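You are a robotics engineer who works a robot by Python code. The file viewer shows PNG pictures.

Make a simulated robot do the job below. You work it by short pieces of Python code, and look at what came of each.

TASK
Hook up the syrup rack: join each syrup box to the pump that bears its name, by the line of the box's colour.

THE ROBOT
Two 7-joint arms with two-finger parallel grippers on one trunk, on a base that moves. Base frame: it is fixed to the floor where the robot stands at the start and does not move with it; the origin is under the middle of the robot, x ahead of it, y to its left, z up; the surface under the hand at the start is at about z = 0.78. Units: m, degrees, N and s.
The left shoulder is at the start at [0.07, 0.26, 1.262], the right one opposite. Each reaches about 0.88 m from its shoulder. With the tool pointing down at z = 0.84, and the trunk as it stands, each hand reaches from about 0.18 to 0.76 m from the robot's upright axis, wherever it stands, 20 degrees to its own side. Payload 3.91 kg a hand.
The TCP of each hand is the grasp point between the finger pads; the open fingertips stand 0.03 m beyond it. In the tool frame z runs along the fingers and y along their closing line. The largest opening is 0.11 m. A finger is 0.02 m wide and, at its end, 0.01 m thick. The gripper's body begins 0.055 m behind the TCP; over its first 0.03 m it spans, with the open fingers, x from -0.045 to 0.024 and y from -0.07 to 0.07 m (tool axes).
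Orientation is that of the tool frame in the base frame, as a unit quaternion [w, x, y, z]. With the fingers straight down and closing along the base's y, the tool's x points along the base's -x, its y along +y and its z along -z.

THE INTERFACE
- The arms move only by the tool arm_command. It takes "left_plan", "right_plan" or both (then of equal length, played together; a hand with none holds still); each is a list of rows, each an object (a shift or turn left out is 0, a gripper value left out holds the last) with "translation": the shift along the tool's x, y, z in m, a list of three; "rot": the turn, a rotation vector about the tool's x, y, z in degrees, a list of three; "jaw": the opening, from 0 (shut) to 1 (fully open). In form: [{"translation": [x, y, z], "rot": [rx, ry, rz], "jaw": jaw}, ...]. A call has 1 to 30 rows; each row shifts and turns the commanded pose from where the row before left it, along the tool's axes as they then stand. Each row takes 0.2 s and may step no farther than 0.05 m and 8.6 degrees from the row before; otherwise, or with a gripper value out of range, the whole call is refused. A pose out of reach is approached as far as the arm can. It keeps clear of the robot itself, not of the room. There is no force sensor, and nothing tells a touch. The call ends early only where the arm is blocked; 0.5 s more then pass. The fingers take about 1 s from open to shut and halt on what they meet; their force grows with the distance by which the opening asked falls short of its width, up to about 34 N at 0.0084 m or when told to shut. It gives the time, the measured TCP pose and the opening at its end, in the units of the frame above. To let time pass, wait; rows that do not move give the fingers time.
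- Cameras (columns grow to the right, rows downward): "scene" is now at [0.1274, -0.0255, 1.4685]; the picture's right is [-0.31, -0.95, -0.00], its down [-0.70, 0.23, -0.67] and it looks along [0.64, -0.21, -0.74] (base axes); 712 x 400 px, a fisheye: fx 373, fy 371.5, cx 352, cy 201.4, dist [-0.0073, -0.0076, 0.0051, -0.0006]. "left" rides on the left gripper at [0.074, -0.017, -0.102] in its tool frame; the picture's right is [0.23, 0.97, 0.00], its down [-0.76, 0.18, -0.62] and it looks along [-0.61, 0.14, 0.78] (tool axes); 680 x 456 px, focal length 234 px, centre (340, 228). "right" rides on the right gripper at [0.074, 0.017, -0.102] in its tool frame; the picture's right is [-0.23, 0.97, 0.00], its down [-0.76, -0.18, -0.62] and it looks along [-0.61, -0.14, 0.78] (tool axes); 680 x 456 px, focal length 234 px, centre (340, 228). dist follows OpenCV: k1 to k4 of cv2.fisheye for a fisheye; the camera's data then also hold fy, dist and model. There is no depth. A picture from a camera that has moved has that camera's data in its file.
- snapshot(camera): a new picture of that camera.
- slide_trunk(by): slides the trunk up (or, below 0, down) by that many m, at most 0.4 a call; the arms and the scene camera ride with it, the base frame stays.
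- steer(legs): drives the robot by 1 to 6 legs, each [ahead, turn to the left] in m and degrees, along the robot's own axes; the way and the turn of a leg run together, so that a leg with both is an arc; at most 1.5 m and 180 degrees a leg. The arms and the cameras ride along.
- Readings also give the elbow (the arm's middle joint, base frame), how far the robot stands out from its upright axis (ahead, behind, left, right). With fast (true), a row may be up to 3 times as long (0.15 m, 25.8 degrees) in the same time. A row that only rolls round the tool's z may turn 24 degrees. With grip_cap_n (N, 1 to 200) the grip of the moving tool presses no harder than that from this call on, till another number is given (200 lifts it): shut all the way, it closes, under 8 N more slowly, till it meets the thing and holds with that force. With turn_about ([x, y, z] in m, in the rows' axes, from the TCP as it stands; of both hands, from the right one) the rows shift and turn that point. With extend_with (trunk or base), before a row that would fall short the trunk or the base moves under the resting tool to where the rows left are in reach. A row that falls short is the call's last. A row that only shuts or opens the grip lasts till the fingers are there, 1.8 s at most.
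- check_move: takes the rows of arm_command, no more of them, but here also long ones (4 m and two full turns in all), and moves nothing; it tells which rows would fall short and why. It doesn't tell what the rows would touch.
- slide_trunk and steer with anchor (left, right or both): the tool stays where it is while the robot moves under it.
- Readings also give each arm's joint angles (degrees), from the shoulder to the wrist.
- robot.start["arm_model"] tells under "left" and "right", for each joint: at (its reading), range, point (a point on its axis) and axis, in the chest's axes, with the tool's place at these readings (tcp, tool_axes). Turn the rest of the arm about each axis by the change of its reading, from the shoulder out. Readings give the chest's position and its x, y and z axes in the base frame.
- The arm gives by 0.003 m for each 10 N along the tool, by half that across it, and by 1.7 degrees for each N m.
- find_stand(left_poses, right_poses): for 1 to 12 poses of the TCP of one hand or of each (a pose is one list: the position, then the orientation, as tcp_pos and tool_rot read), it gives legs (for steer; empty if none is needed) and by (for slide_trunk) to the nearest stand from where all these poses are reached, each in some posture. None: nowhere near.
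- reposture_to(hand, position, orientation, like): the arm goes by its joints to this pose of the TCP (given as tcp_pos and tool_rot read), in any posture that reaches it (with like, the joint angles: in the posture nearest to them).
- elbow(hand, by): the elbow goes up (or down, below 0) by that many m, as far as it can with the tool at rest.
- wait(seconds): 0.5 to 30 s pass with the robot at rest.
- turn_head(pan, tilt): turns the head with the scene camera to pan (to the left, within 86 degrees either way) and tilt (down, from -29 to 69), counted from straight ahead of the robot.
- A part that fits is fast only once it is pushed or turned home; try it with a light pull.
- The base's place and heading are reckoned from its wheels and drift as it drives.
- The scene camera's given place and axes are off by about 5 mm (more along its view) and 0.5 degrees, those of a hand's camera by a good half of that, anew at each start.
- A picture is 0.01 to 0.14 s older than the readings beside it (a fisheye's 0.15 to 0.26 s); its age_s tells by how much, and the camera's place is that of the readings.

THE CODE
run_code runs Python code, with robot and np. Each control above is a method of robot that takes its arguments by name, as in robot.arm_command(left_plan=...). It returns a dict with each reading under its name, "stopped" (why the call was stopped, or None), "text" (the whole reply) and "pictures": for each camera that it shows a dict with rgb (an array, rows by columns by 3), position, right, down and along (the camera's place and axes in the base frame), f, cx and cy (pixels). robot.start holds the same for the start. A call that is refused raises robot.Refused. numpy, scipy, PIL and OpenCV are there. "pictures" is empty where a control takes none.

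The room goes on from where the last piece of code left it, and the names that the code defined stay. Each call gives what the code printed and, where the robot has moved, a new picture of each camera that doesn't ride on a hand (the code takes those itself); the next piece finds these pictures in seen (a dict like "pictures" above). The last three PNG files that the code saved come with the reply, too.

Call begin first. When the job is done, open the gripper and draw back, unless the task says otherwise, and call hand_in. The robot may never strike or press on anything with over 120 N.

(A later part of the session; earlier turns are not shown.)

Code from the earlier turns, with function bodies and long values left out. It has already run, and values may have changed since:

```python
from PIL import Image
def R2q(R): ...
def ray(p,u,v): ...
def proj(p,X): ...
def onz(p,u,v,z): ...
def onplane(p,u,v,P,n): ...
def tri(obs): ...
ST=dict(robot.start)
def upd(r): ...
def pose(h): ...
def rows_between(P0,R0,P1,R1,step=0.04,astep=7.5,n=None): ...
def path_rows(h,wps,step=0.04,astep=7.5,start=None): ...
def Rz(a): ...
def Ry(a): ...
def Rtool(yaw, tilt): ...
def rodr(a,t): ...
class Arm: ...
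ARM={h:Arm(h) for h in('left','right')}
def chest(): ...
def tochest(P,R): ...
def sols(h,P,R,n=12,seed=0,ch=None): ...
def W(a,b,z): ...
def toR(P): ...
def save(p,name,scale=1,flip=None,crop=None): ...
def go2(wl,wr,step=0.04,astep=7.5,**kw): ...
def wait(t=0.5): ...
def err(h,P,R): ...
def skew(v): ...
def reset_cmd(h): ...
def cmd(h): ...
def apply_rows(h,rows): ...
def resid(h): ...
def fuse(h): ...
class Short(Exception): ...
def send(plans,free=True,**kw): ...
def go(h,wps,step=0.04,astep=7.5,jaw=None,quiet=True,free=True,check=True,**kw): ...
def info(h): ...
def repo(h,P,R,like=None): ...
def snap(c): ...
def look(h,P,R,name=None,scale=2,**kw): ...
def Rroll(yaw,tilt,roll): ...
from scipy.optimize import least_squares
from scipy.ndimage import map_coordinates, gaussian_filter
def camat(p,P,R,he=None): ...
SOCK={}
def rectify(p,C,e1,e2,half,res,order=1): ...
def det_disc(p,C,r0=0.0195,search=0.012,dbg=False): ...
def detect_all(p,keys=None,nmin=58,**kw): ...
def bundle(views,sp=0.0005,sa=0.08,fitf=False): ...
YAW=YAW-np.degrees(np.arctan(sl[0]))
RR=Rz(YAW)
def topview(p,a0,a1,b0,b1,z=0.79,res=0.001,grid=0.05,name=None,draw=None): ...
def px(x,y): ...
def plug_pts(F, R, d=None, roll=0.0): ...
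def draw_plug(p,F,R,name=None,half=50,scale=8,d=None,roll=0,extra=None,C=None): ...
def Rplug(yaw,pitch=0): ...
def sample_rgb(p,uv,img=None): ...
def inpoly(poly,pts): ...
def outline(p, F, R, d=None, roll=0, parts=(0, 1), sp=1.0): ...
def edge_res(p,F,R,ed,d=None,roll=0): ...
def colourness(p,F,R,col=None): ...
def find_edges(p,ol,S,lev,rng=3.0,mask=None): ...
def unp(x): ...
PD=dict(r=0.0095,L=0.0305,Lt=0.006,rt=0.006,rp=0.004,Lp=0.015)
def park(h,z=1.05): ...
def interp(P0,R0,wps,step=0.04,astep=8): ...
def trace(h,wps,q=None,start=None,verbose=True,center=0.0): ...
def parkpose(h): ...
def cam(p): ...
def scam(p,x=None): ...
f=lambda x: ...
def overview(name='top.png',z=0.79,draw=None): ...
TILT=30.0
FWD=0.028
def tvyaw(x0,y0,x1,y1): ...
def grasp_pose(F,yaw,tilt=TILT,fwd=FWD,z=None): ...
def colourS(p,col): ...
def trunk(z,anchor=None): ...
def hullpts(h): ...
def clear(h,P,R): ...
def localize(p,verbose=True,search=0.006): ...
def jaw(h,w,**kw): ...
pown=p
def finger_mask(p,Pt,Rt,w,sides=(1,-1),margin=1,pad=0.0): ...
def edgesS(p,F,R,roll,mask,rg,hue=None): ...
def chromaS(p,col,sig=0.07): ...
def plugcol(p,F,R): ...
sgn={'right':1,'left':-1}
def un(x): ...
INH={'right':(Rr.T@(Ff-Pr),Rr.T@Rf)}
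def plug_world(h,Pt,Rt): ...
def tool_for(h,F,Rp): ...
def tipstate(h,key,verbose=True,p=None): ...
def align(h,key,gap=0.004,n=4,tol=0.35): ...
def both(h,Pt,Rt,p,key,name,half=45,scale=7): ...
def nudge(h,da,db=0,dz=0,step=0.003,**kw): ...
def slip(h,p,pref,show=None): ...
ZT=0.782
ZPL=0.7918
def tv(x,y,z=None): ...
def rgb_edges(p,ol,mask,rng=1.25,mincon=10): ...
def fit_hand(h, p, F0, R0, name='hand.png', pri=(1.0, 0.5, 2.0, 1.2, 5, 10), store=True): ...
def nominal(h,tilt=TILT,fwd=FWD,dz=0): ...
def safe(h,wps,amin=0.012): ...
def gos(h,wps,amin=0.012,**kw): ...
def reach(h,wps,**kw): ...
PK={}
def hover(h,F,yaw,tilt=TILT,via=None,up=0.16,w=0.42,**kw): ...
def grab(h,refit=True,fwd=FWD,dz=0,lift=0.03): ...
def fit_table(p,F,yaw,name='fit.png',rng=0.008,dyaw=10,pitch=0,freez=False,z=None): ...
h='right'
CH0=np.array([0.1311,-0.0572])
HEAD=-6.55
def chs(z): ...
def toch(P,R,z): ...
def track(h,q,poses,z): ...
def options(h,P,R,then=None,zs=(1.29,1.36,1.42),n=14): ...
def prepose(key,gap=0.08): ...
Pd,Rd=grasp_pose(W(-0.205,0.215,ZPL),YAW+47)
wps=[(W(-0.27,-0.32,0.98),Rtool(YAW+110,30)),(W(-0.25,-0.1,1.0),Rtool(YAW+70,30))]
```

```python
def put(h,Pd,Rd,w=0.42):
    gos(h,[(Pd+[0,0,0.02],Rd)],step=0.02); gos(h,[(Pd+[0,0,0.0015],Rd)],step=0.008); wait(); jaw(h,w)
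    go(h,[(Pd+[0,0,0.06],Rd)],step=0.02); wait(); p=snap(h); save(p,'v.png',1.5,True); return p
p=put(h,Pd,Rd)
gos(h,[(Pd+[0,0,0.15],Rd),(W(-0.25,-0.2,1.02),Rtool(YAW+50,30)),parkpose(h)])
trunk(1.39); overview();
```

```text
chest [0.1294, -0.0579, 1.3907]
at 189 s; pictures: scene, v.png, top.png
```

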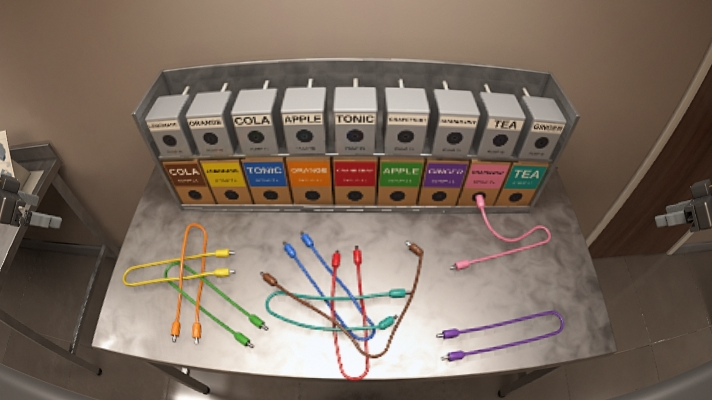

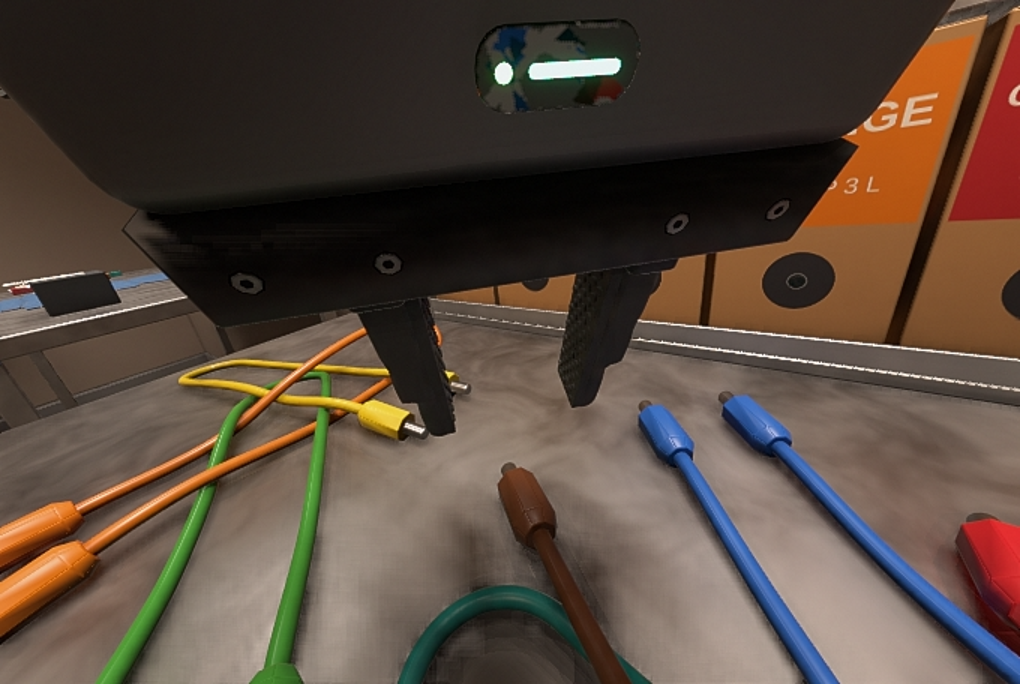

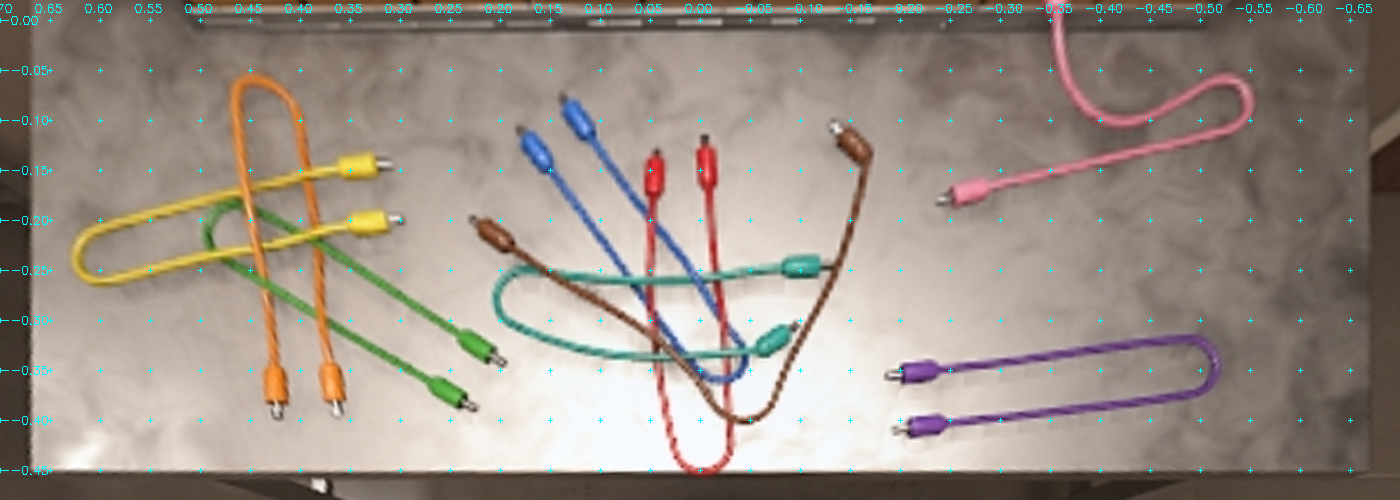

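```python
def jpath(h,q1,q0=None):
    q0=np.array(ST[h+'_joint angles']) if q0 is None else q0; c,C=chest(); ca=[];cz=[]
    for t in np.linspace(0,1,25):
        p_,r_,pts,_=ARM[h].fk(q0+t*(q1-q0)); P=c+C@p_; R=C@r_; k=clear(h,P,R); tip=toR(P+0.035*R[:,2])
        ca.append(min(k[0],-tip[0] if tip[2]<1.17 else 1)); cz.append(min(k[1],tip[2]-ZT))
    return min(ca),min(cz)
def repo2(h,P,R,q0):
    q,e=ARM[h].ik(*tochest(P,R),q0,center=0.2); c=jpath(h,q); print('goal',np.round(q),'e',round(e,4),'clear',np.round(c,3))
    if e>2e-3 or c[0]<0.08 or c[1]<0.08: raise Short()
    return repo(h,P,R,like=q)
h='left'; F=tv(478,223); yw=tvyaw(513,244,470,218); print(yw-YAW)
Pg,Rg=grasp_pose(F,yw)
repo2(h,Pg+[0,0,0.13],Rg,[23,14,-63,74,15,-79,89])
print(reach(h,[(Pg,Rg),(Pg+[0,0,0.15],Rg),(W(-0.2,0.44,1.0),Rtool(YAW,30)),prepose('B1'),prepose('B1',0)]))
```

```text
58.840695491655616
goal [  30.   17.  -55.   96.   14. -109.   91.] e 0.0001 clear [0.016 0.133]
Traceback (most recent call last):
  File "code45", line 13, in <module>
    repo2(h,Pg+[0,0,0.13],Rg,[23,14,-63,74,15,-79,89])
    ~~~~~^^^^^^^^^^^^^^^^^^^^^^^^^^^^^^^^^^^^^^^^^^^^^
  File "code45", line 9, in repo2
    if e>2e-3 or c[0]<0.08 or c[1]<0.08: raise Short()
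                                         ^^^^^^^^^^^^^
Short
at 189 s; pictures: none, as the robot has not moved
```

```python
trunk(1.425)
P1,R1_=W(-0.30,0.27,1.0),Rtool(YAW-20,5)
gos(h,[(P1,R1_)]); info(h)
for dz_ in (0,0.05,0.1):
    q,e=ARM[h].ik(*tochest(Pg+[0,0,dz_],Rg),[23,14,-63,74,15,-79,89],center=0.2); print(np.round(q),e,jpath(h,q))
P2,R2_=Pg+[0,0,0.11]-0.03*RR[:,0],Rtool(yw-10,12)
q,e=ARM[h].ik(*tochest(P2,R2_),[23,14,-63,74,15,-79,89],center=0.2); print(np.round(q),e,jpath(h,q))
```

```text
chest [0.1315, -0.0582, 1.4251]
left cmd [-0.3001  0.2707  1.0007] res [-0.7  0.4  0.5] [ 0.  -0.   0.2] w 0.1099 J [80.8, 41.3, -113.2, 113.1, -61.8, -21.2, 137.7]
[ 23.   7. -56.  62.  29. -79.  80.] 1.5419824023951564e-05 (np.float64(0.07214495461327054), np.float64(0.002659442754142094))
[ 25.  12. -60.  75.  30. -90.  81.] 2.8785881107542345e-05 (np.float64(0.08918950398663893), np.float64(0.05264905547882959))
[ 28.  16. -60.  85.  23. -99.  87.] 4.379759604342249e-05 (np.float64(0.1029473427253038), np.float64(0.10263957432655502))
[  14.    8.  -27.   95.    9. -101.   65.] 4.550477004995308e-05 (np.float64(0.11094344327301552), np.float64(0.10871282971924845))
at 193 s; pictures: scene
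```

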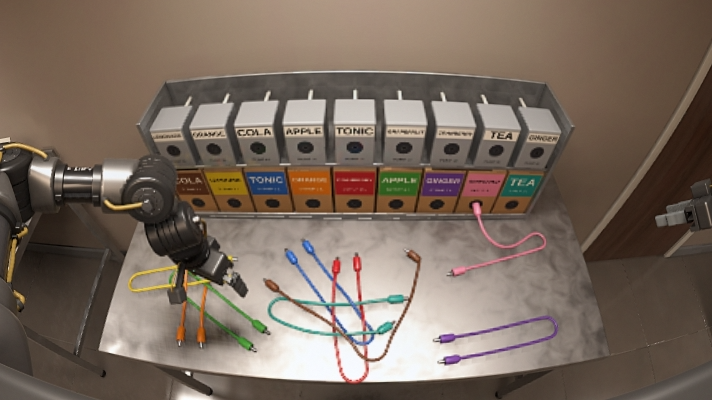

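```python
repo2(h,Pg+[0,0,0.11],Rg,[28,16,-60,85,23,-99,87])
print(reach(h,[(Pg+[0,0,0.045],Rg),(Pg,Rg),(Pg+[0,0,0.03],Rg)]))
print(reach(h,[(Pg,Rg),(Pg+[0,0,0.03],Rg),(Pg+[0,0,0.06],Rtool(YAW-10,30)),(W(-0.2,0.22,1.1),Rtool(YAW-30,30)),(W(-0.2,0.44,1.1),Rtool(YAW-30,30)),prepose('B1')]))
print(reach(h,[(Pg,Rg),(Pg+[0,0,0.03],Rg),(Pg+[0,0,0.2],Rg),(W(-0.2,0.44,1.1),Rtool(YAW,30)),prepose('B1')]))
```

```text
goal [  28.   16.  -60.   87.   23. -101.   87.] e 0.0 clear [0.104 0.113]
left [0.669, 0.0812, 0.9251] [27.8, 16.4, -59.2, 87.3, 20.9, -100.6, 88.5] [0.4241, 0.2516, 1.1049]
every row is in reach
every row is in reach
left hand would fall short: row 4 (row 4: the arm would meet the robot's body; short by 0.056 m and 12.0 degrees; another posture of the arm reaches the last pose; with extend_with the robot looks for a place from which the rows are in reach)
at 196 s; pictures: scene
```

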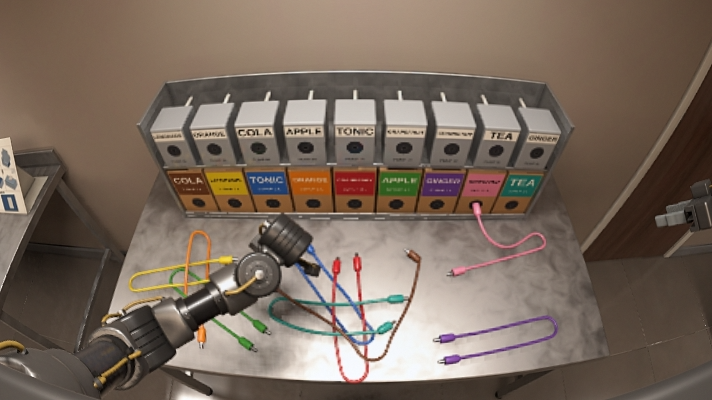

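```python
hover(h,F,yw,up=0)
p=grab(h)
```

```text
left cmd [-0.2175  0.1979  0.8595] res [ 0.1 -0.5 -0.3] [-0.1  0.1  0. ] w 0.047 J [25.1, 12.6, -58.6, 74.6, 21.1, -89.4, 89.0]
plug [-0.2048  0.2146  0.7918] yaw 52.4 pitch -6.1 roll -2 moved [-1.8 -7.4 -0. ] res 0.23 n 126
plug [-0.2067  0.2145  0.7918] yaw 52.4 pitch -6.8 roll -1 moved [-1.9 -0.1 -0. ] res 0.22 n 115
left cmd [-0.2235  0.1925  0.8151] res [0.9 0.6 0.5] [-0.3  0.2 -0.2] w 0.047 J [23.1, 10.7, -58.1, 67.3, 18.4, -78.7, 86.9]
width 0.018
inhand chroma [  5.6   0.8  -5.   -0.2 -13.1  -7.3] final [ -0.1   0.1  -1.5   0.9 -11.   -5.8] tip [-0.4  0.3 -4.3] n 58 res 0.46
at 203 s; pictures: scene, v.png, fit.png, hand.png
```

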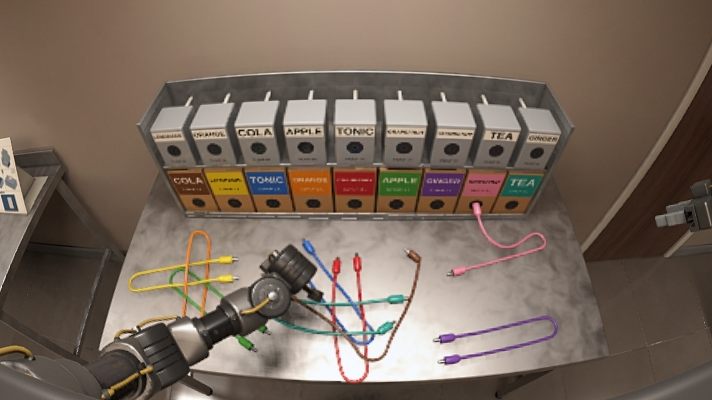

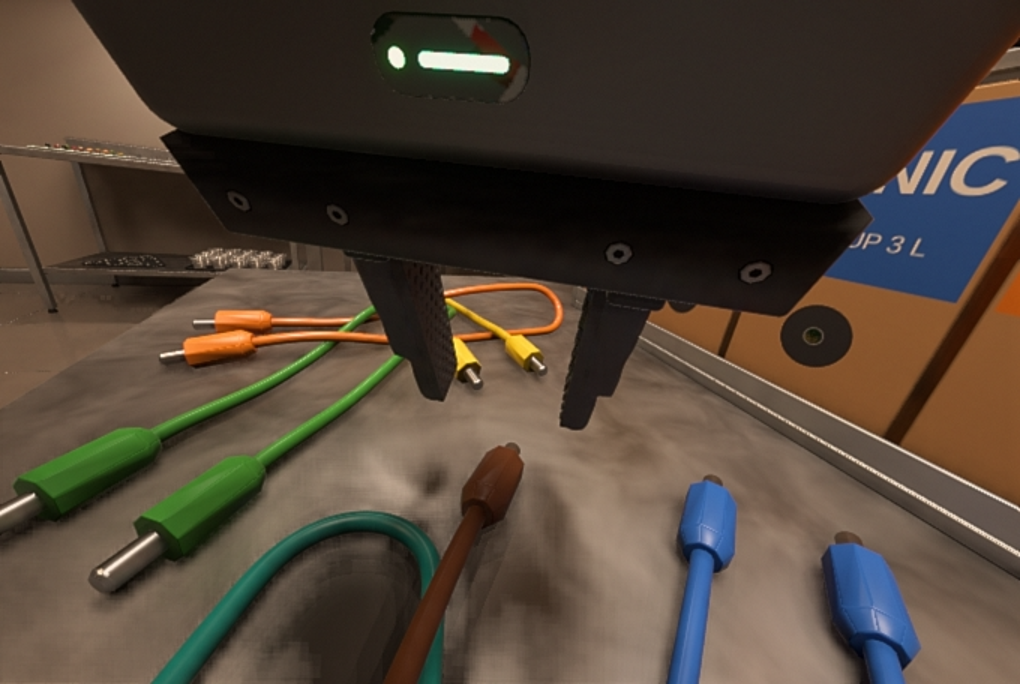

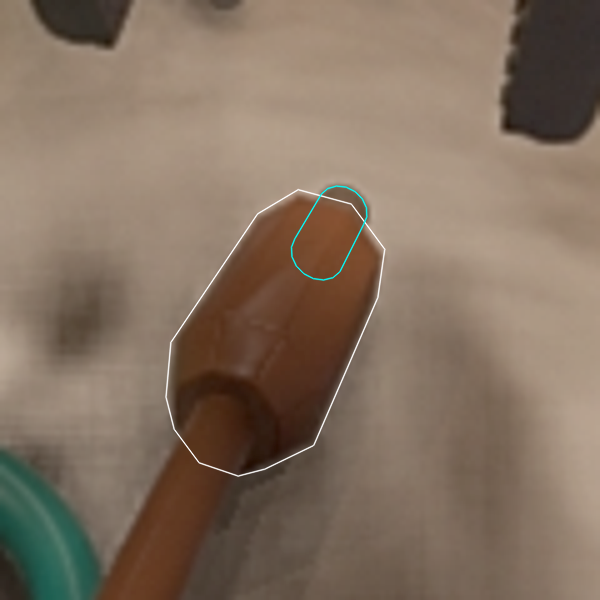

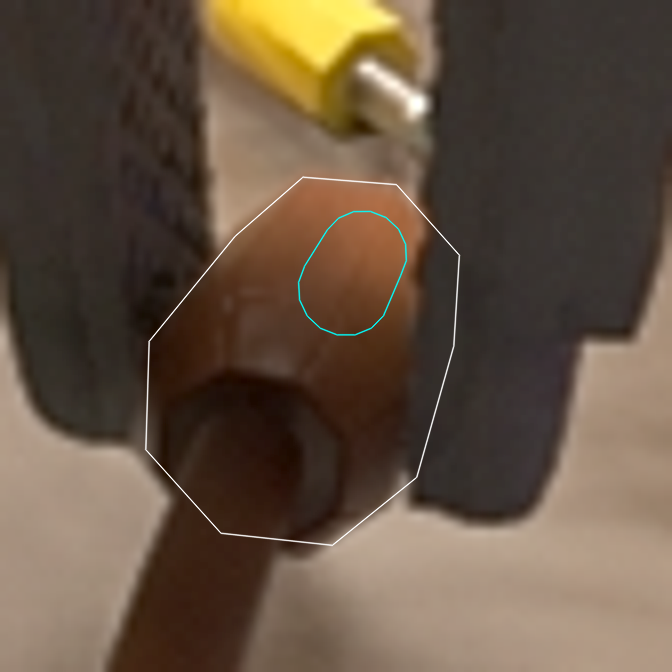

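```python
Pg,Rg=PK[h]['Pg']
wps=[(Pg+[0,0,0.06],Rtool(YAW-10,30)),(W(-0.2,0.17,1.05),Rtool(YAW-35,35)),(W(-0.18,0.10,1.22),Rtool(YAW-45,55))]
print(reach(h,wps))
gos(h,wps[:2],step=0.02,astep=6); wait(); save(snap('scene'),'a.png',2)
gos(h,wps[2:],step=0.02,astep=6); wait(); info(h); save(snap('scene'),'b.png',2)
```

```text
every row is in reach
left cmd [-0.1798  0.1     1.2203] res [ 0.3 -0.4  0.7] [-0.   0.   0.2] w 0.0184 J [52.5, 32.7, -41.6, 120.7, -70.1, -35.7, 97.5]
at 211 s; pictures: scene, a.png, b.png
```

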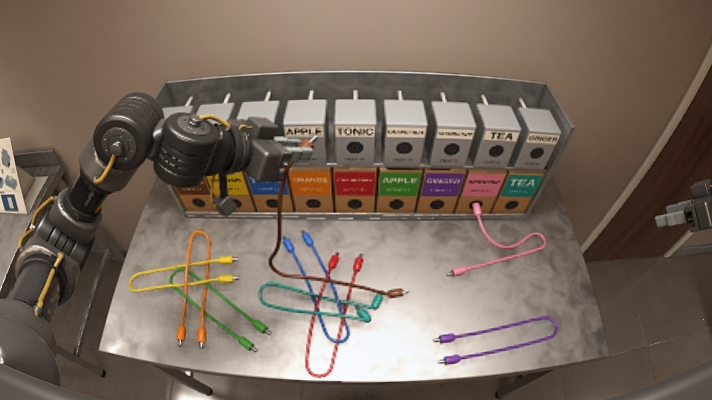

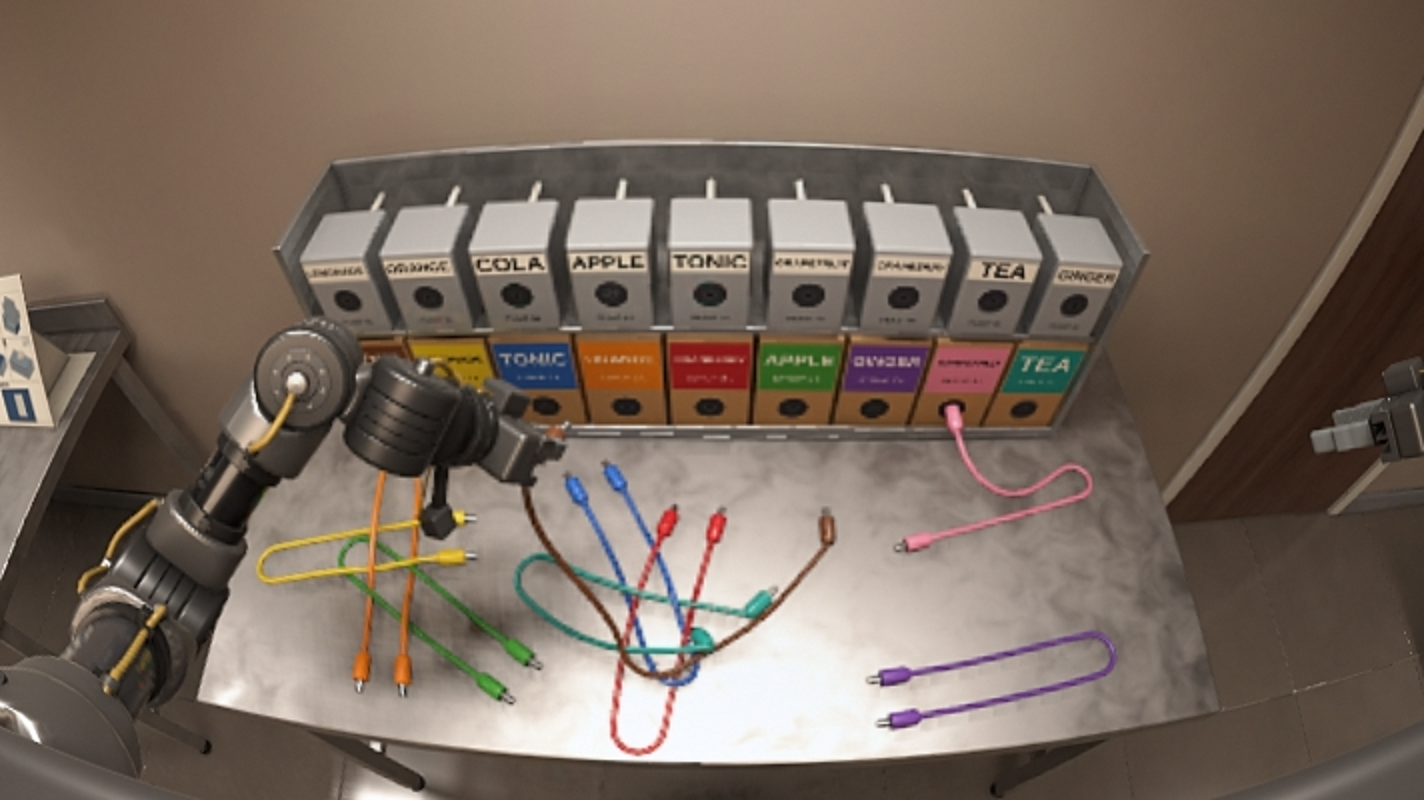

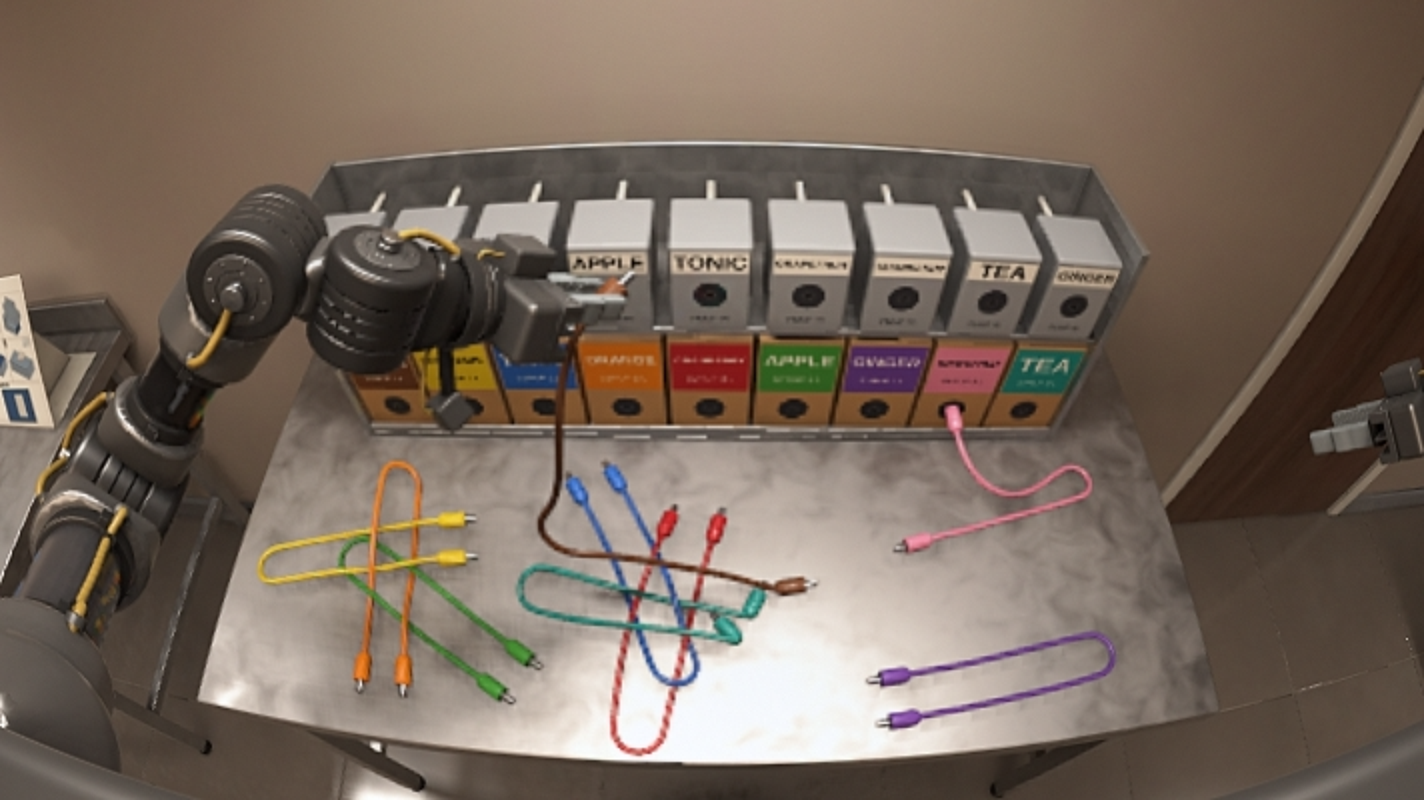

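```python
wps=[(W(-0.17,0.06,1.42),Rtool(YAW-45,75))]
print(reach(h,wps+[(W(-0.17,0.55,1.42),Rtool(YAW-30,75))]))
gos(h,wps,step=0.02,astep=6); wait(1); info(h); save(snap('scene'),'a.png',2)
```

```text
every row is in reach
left cmd [-0.1696  0.0603  1.42  ] res [ 0.8  0.8 -0.7] [-0.   0.   0.2] w 0.0181 J [70.6, 29.3, -38.9, 124.4, -67.1, -34.8, 109.6]
at 215 s; pictures: scene, a.png
```

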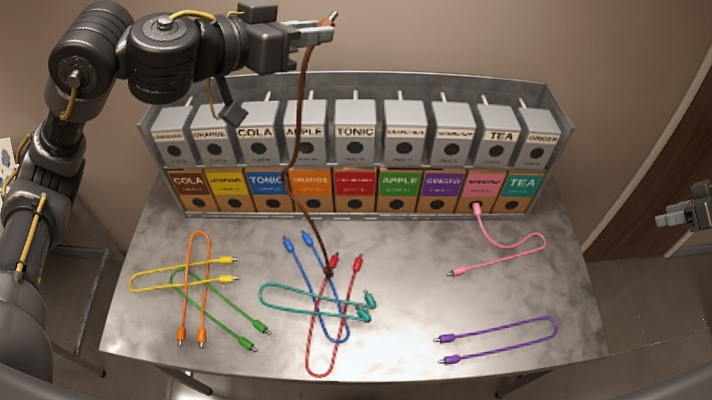

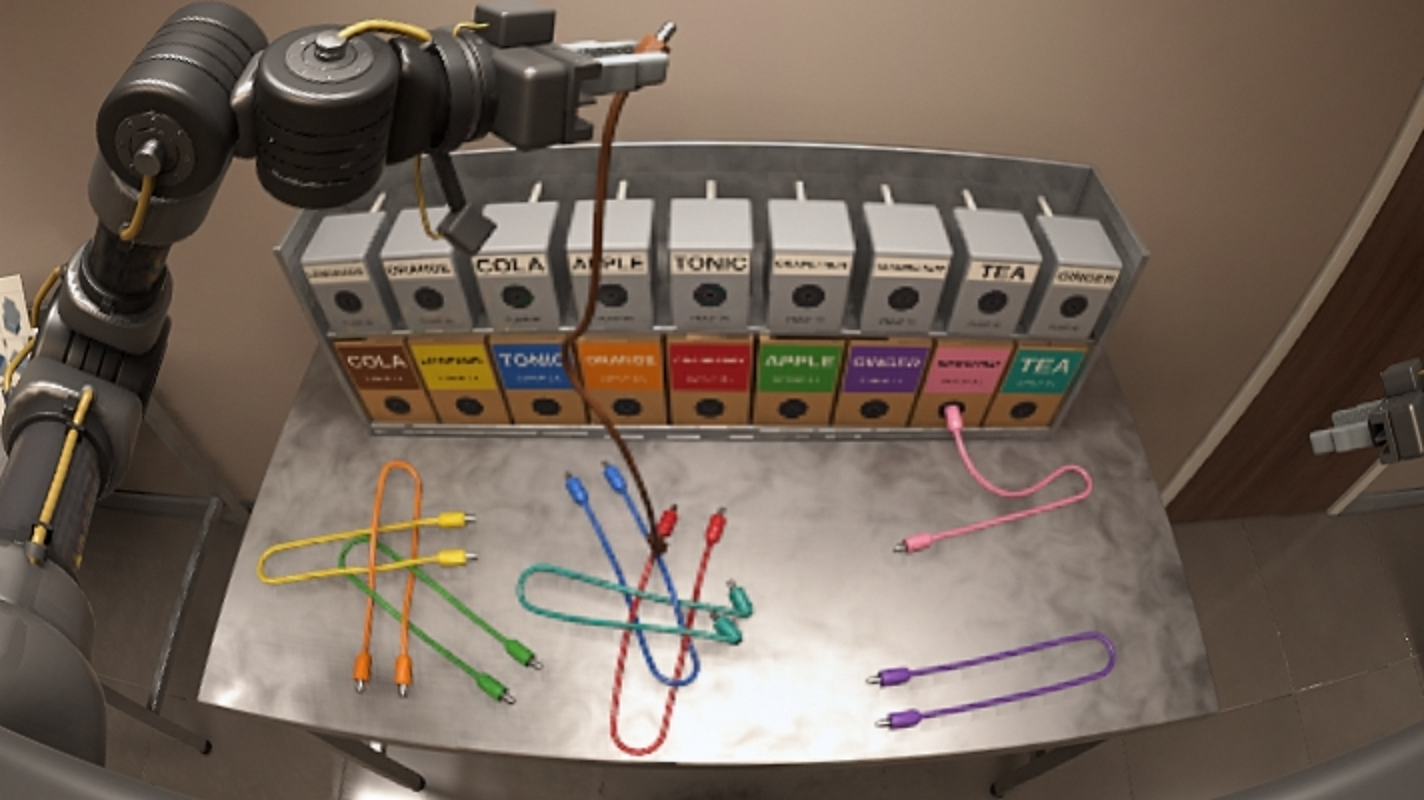

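```python
gos(h,[(W(-0.17,0.06,1.47),Rtool(YAW-45,75))],step=0.02); wait(1)
def ring_outline(p,F,R,roll):
    body,_=plug_pts(F,R,None,roll); uv=proj(p,body); c=uv[16:24].mean(0); out=[]
    loc=(body-F)@R
    for a in range(8):
        i,j=16+a,16+(a+1)%8
        if (loc[i,2]+loc[j,2])/2<-0.0025: continue
        A,B=uv[i],uv[j]; Ln=np.linalg.norm(B-A); n=int(Ln+0.5); nr=np.array([B[1]-A[1],A[0]-B[0]])/Ln
        if nr@((A+B)/2-c)<0: nr=-nr
        for t in (np.arange(n)+0.5)/n: out.append((0,i,j,t,A+t*(B-A),nr))
    return out
def fit_hand(h,p,F0,R0,name='hand.png',pri=(1.2,0.5,2.5,1.2,10,10),store=True,x0=None):
    q=camat(p,np.zeros(3),np.eye(3)); m=finger_mask(q,np.zeros(3),np.eye(3),p['w'],(sgn[h],))
    m2=finger_mask(q,np.zeros(3),np.eye(3),p['w'],(-sgn[h],),margin=1)
    un=lambda x:(F0+R0@x[:3]*1e-3,R0@Rplug(x[3],x[4])); col=plugcol(q,F0,R0); S=chromaS(q,col,0.05); pri=np.array(pri)
    rgbf=np.log(p['rgb'].astype(float)+25); G=np.stack([np.stack(np.gradient(gaussian_filter(rgbf[...,c],0.9))[::-1],-1) for c in range(3)],2)
    def score(x):
        ol=outline(q,*un(x),roll=x[5],parts=(0,),sp=2)+ring_outline(q,*un(x),x[5])[::2]
        pts=np.array([o[4] for o in ol]); nr=np.array([o[5] for o in ol]); iy,ix=np.rint(pts[:,1]).astype(int),np.rint(pts[:,0]).astype(int); ok=~m[iy,ix]
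        g=np.linalg.norm((G[iy,ix]*nr[:,None]).sum(-1),axis=1); ins=S[0][np.rint(pts[:,1]-2*nr[:,1]).astype(int),np.rint(pts[:,0]-2*nr[:,0]).astype(int)]
        return (np.minimum(g,0.15)*(0.4+0.6*np.clip(ins*2,0,1)))[ok].mean()
    if x0 is None:
        cand=[np.array([0,0,dz,0,pt,0.]) for dz in np.arange(-4,3.1,0.5) for pt in np.arange(-18,10.1,1.5)]
        sc=[score(c) for c in cand]; x=cand[int(np.argmax(sc))]
    else: x=np.array(x0,float)
    xa=x.copy()
    for rg in(1.75,1.5,1.25,1.25):
        e1=rgb_edges(q,outline(q,*un(x),roll=x[5],parts=(0,)),m,rg); e2=rgb_edges(q,ring_outline(q,*un(x),x[5]),m,rg,mincon=5); ed=e1+e2
        wt=np.array([0.4 if m2[int(round(e[4][1])),int(round(e[4][0]))] else 1 for e in e1]+[0.8]*len(e2))
        sol=least_squares(lambda x:np.r_[edge_res(q,*un(x),ed,roll=x[5])*wt/0.6,x/pri],x,loss='soft_l1'); x=sol.x
    F,R=un(x); tipd=R0.T@(F+PD['Lp']*R[:,0]-F0-PD['Lp']*R0[:,0])*1000
    print('inhand init',np.round(xa[[2,4]],1),'final',np.round(x,1),'tip',np.round(tipd,1),'n',len(e1),len(e2),'res %.2f'%np.abs(sol.fun).mean())
    im=draw_plug(q,F,R,name,half=42,scale=8,roll=x[5],extra=[plug_pts(F,R,None,x[5])[0][16:]])
    if store: INH[h]=(F,R)
    return im
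p=snap(h)
ims=[fit_hand('right',pown,*nominal('right',dz=0.0011),name=None,store=False),fit_hand('right',PK['right']['p'],*nominal('right'),name=None,store=False),fit_hand('left',PK['left']['p'],*nominal('left'),name=None,store=False),fit_hand('left',p,*nominal('left'),name=None)]
Image.fromarray(np.vstack([np.hstack(ims[:2]),np.hstack(ims[2:])])).save('a.png')
```

```text
inhand init [0. 0.] final [-0.4 -0.1  0.1 -0.  -1.6 -0.3] tip [-0.4 -0.1 -0.3] n 72 37 res 0.48
inhand init [0. 3.] final [ 6.4 -0.5 -2.9  1.6  5.6  1.7] tip [ 6.3 -0.1 -1.4] n 64 23 res 0.59
inhand init [-1. -9.] final [-0.   0.  -1.4 -1.2 -8.3 -1.1] tip [-0.2 -0.3 -3.5] n 72 38 res 0.44
inhand init [-1. -6.] final [-0.3 -0.1 -1.4 -0.5 -9.3  2.4] tip [-0.5 -0.2 -3.8] n 69 43 res 0.53
at 219 s; pictures: scene, a.png
```

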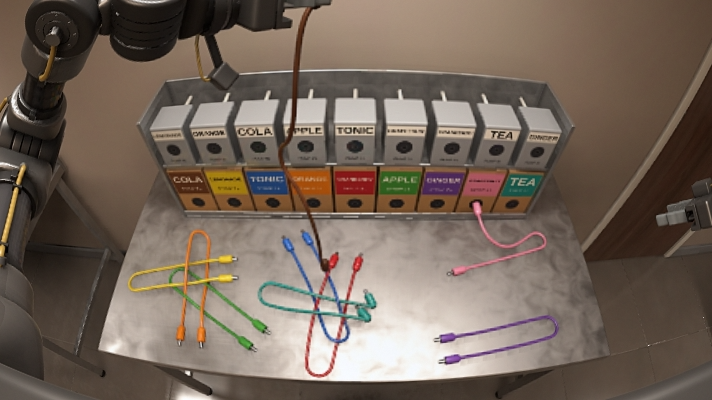

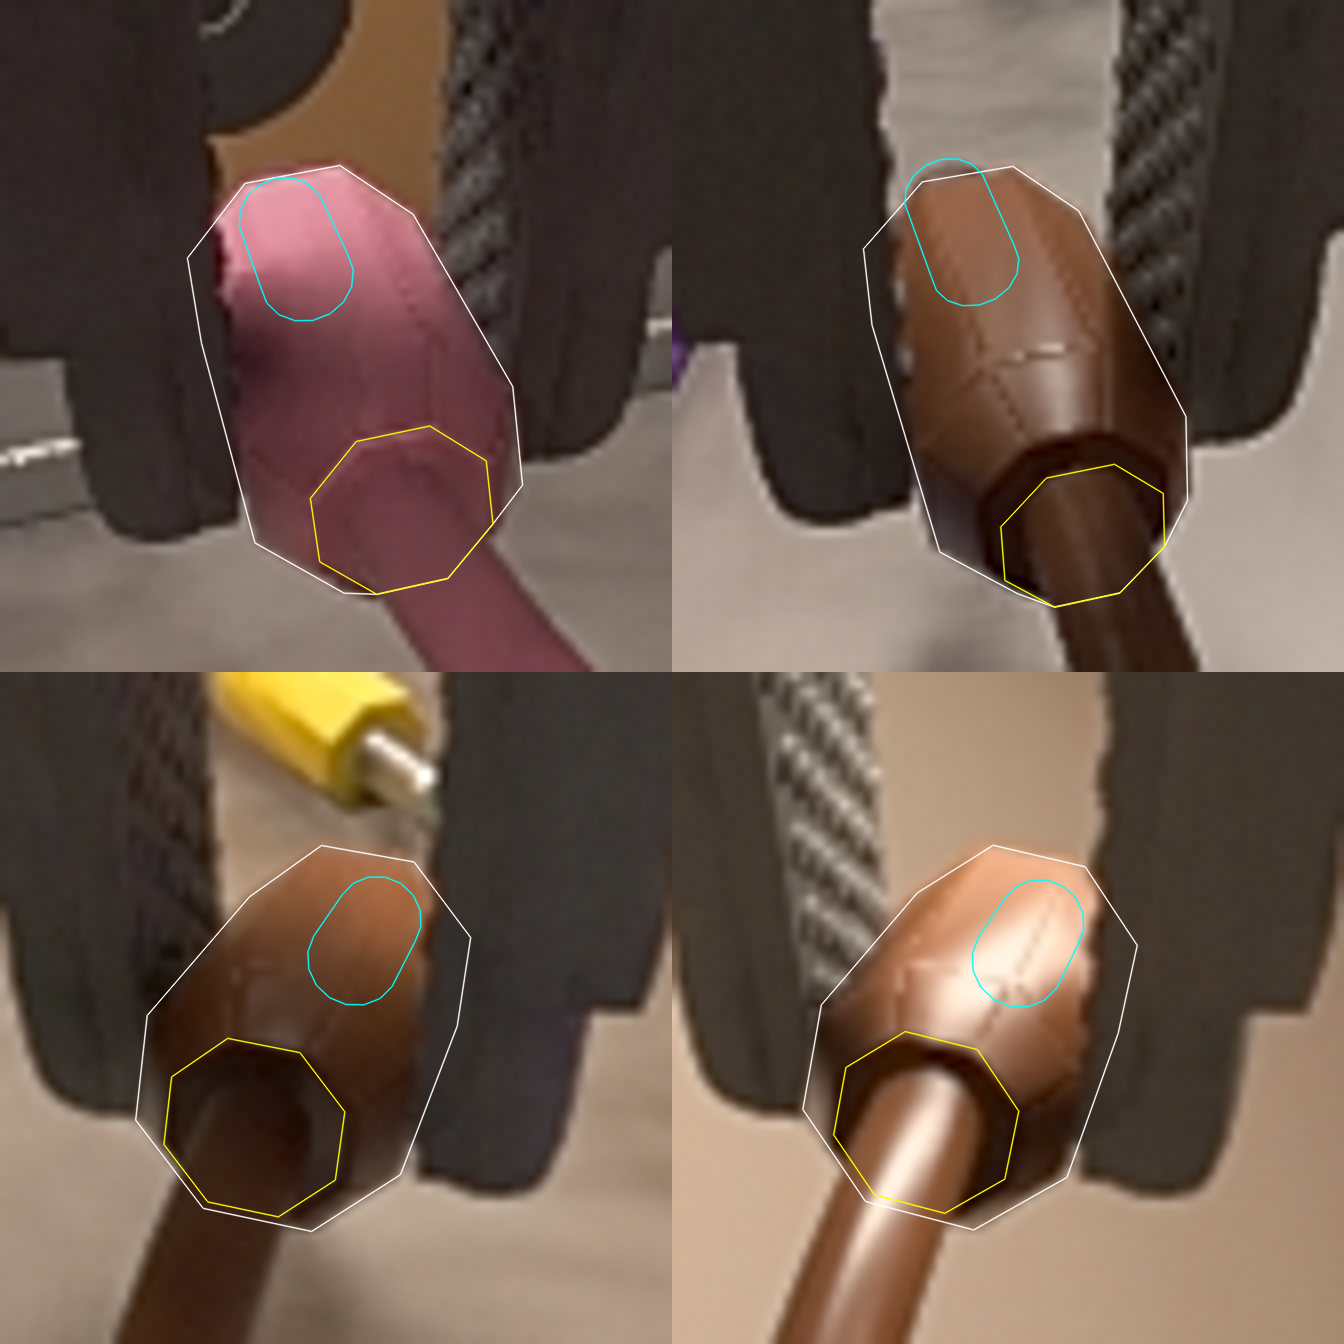

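```python
fit_hand('left',PK['left']['p'],*nominal('left'),name=None); PK['left']['ref']=p
sc=scam(snap('scene')); print([toR(onz(sc,326,266,z)) for z in(0.8,0.84,0.88)])
wps=[(W(-0.12,0.56,1.47),Rtool(YAW-25,75))]
print(reach(h,wps+[(W(-0.13,0.57,1.38),Rtool(YAW-25,70)),(W(-0.28,0.58,1.12),Rtool(YAW-25,50)),(W(-0.2,0.48,0.95),Rtool(YAW-10,40))]))
gos(h,wps,step=0.015,astep=6); wait(1.5); info(h); save(snap('scene'),'a.png',2)
```

```text
inhand init [-1. -9.] final [-0.   0.  -1.4 -1.2 -8.3 -1.1] tip [-0.2 -0.3 -3.5] n 72 38 res 0.44
[array([-0.1628,  0.0706,  0.8   ]), array([-0.1843,  0.067 ,  0.84  ]), array([-0.2058,  0.0634,  0.88  ])]
every row is in reach
left cmd [-0.1219  0.5598  1.4701] res [-0.6 -1.5 -0.2] [ 0.  -0.2  0. ] w 0.0181 J [66.6, 72.4, -25.4, 80.4, -59.5, 12.1, 72.5]
at 229 s; pictures: scene, a.png
```

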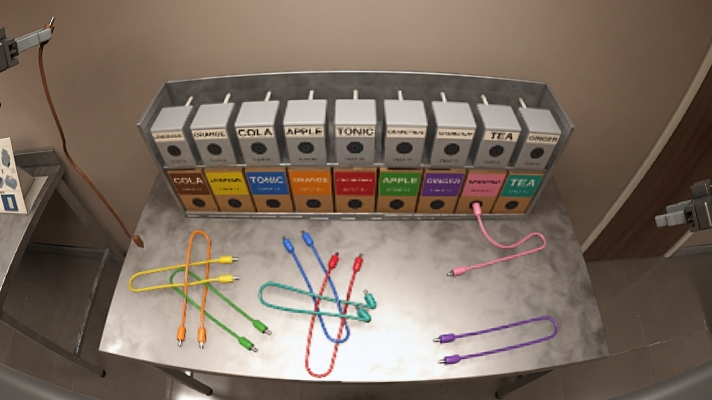

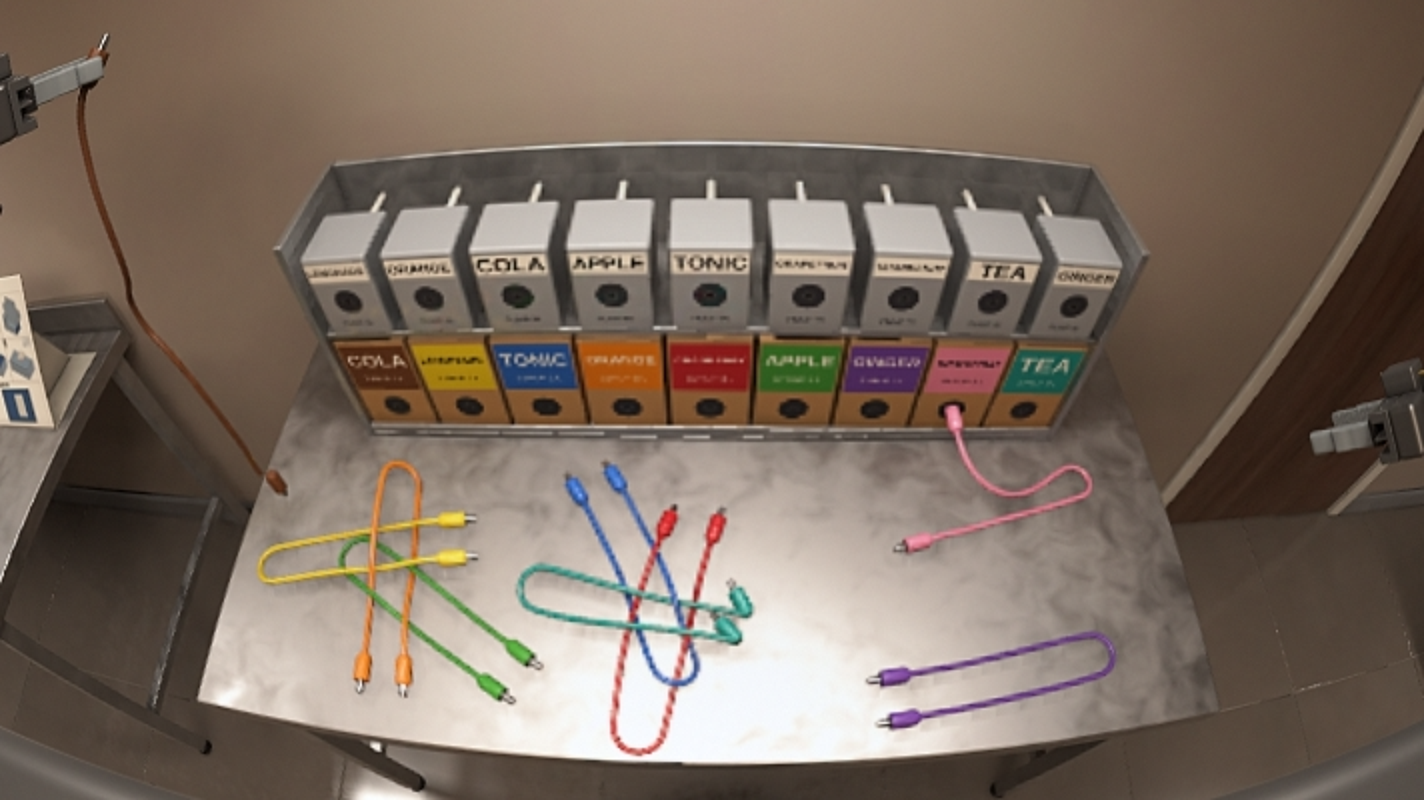

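```python
gos(h,[(W(-0.07,0.545,1.45),Rtool(YAW-25,75)),(W(-0.08,0.545,1.40),Rtool(YAW-25,72)),(W(-0.16,0.545,1.33),Rtool(YAW-20,65))],step=0.012,astep=6); wait(); save(snap('scene'),'a.png',3,crop=(0,60,356,400))
gos(h,[(W(-0.22,0.53,1.15),Rtool(YAW-15,50))],step=0.015,astep=6); wait(); save(snap('scene'),'b.png',3,crop=(0,60,356,400)); info(h)
```

```text
left cmd [-0.2199  0.53    1.1505] res [ 0.6 -0.3  1.5] [ 0.1  0.  -0.1] w 0.0181 J [17.5, 86.0, -35.5, 105.7, -23.4, -5.8, 83.7]
at 242 s; pictures: scene, a.png, b.png
```

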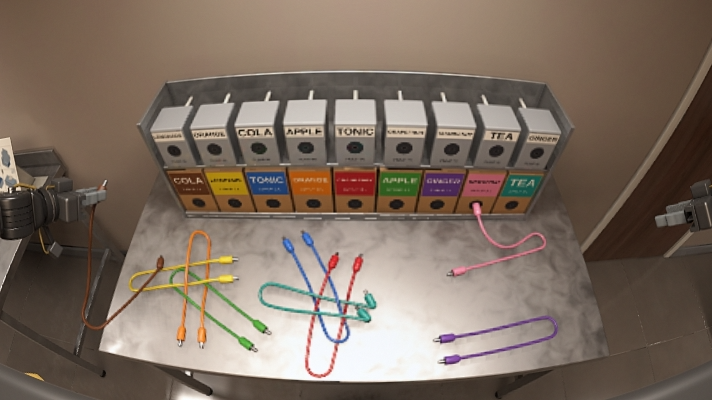

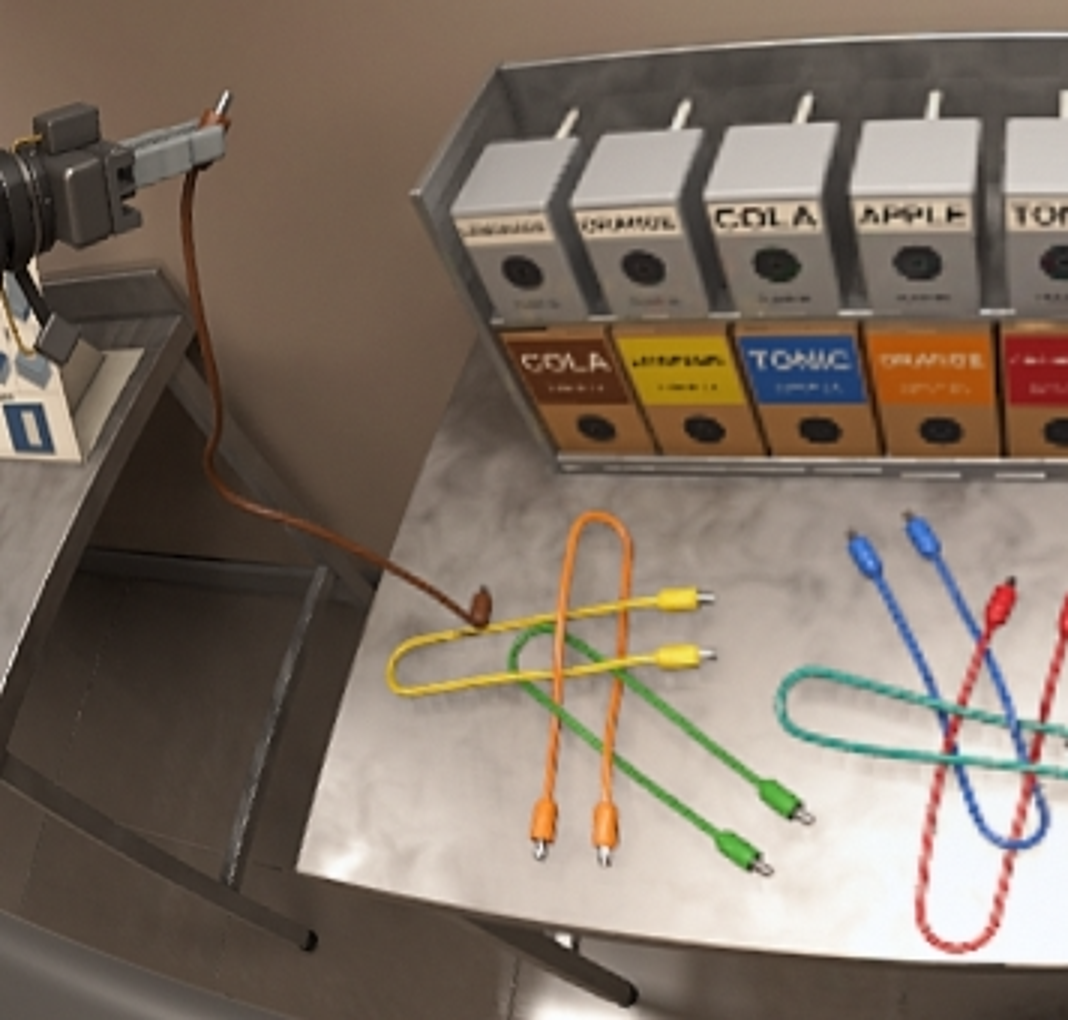

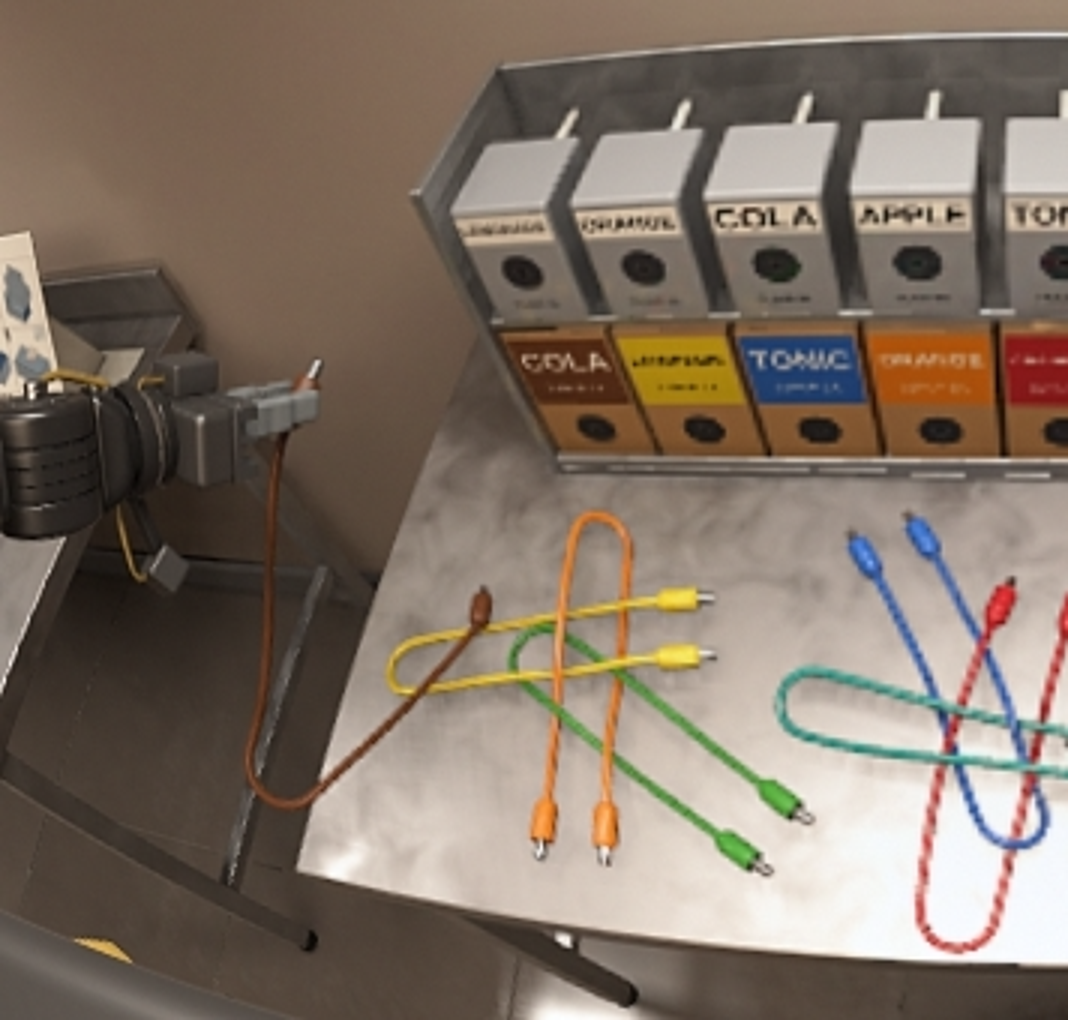

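```python
def pre(h,key,gap): return tool_for(h,SOCK[key]-(PD['Lp']+gap)*RR[:,0],RR)
wps=[(W(-0.17,0.42,1.02),Rtool(YAW,42)),pre(h,'B1',0.06)]
print(reach(h,wps+[pre(h,'B1',-0.025)]))
gos(h,wps,step=0.015); wait(); info(h)
p=snap(h); print(slip(h,p,PK[h]['p'])); fit_hand(h,p,*nominal(h),store=False); tipstate(h,'B1',p=p); save(p,'v.png',1.5,True)
```

```text
every row is in reach
left cmd [-0.1061  0.4396  0.8706] res [-0.8  0.4 -0.6] [-0.1 -0.4 -0.1] w 0.0181 J [32.0, 38.4, -48.5, 58.0, -20.2, -22.1, 65.1]
{'c': 0.83, 'du': 0.25, 'dv': 0.25, 'mm': -0.1}
inhand init [-1.  -7.5] final [ 0.1  0.  -1.2 -1.3 -8.2 -1.9] tip [-0.1 -0.3 -3.4] n 65 36 res 0.41
B1 tip mm [-59.2   0.    0.2] yaw 0.0 pitch 0.2 true-cmd [ 0.6 -0.2  0.3] read-cmd [-0.8  0.4 -0.6] ['B2', 'B3'] w 0.0181
at 247 s; pictures: scene, hand.png, v.png
```

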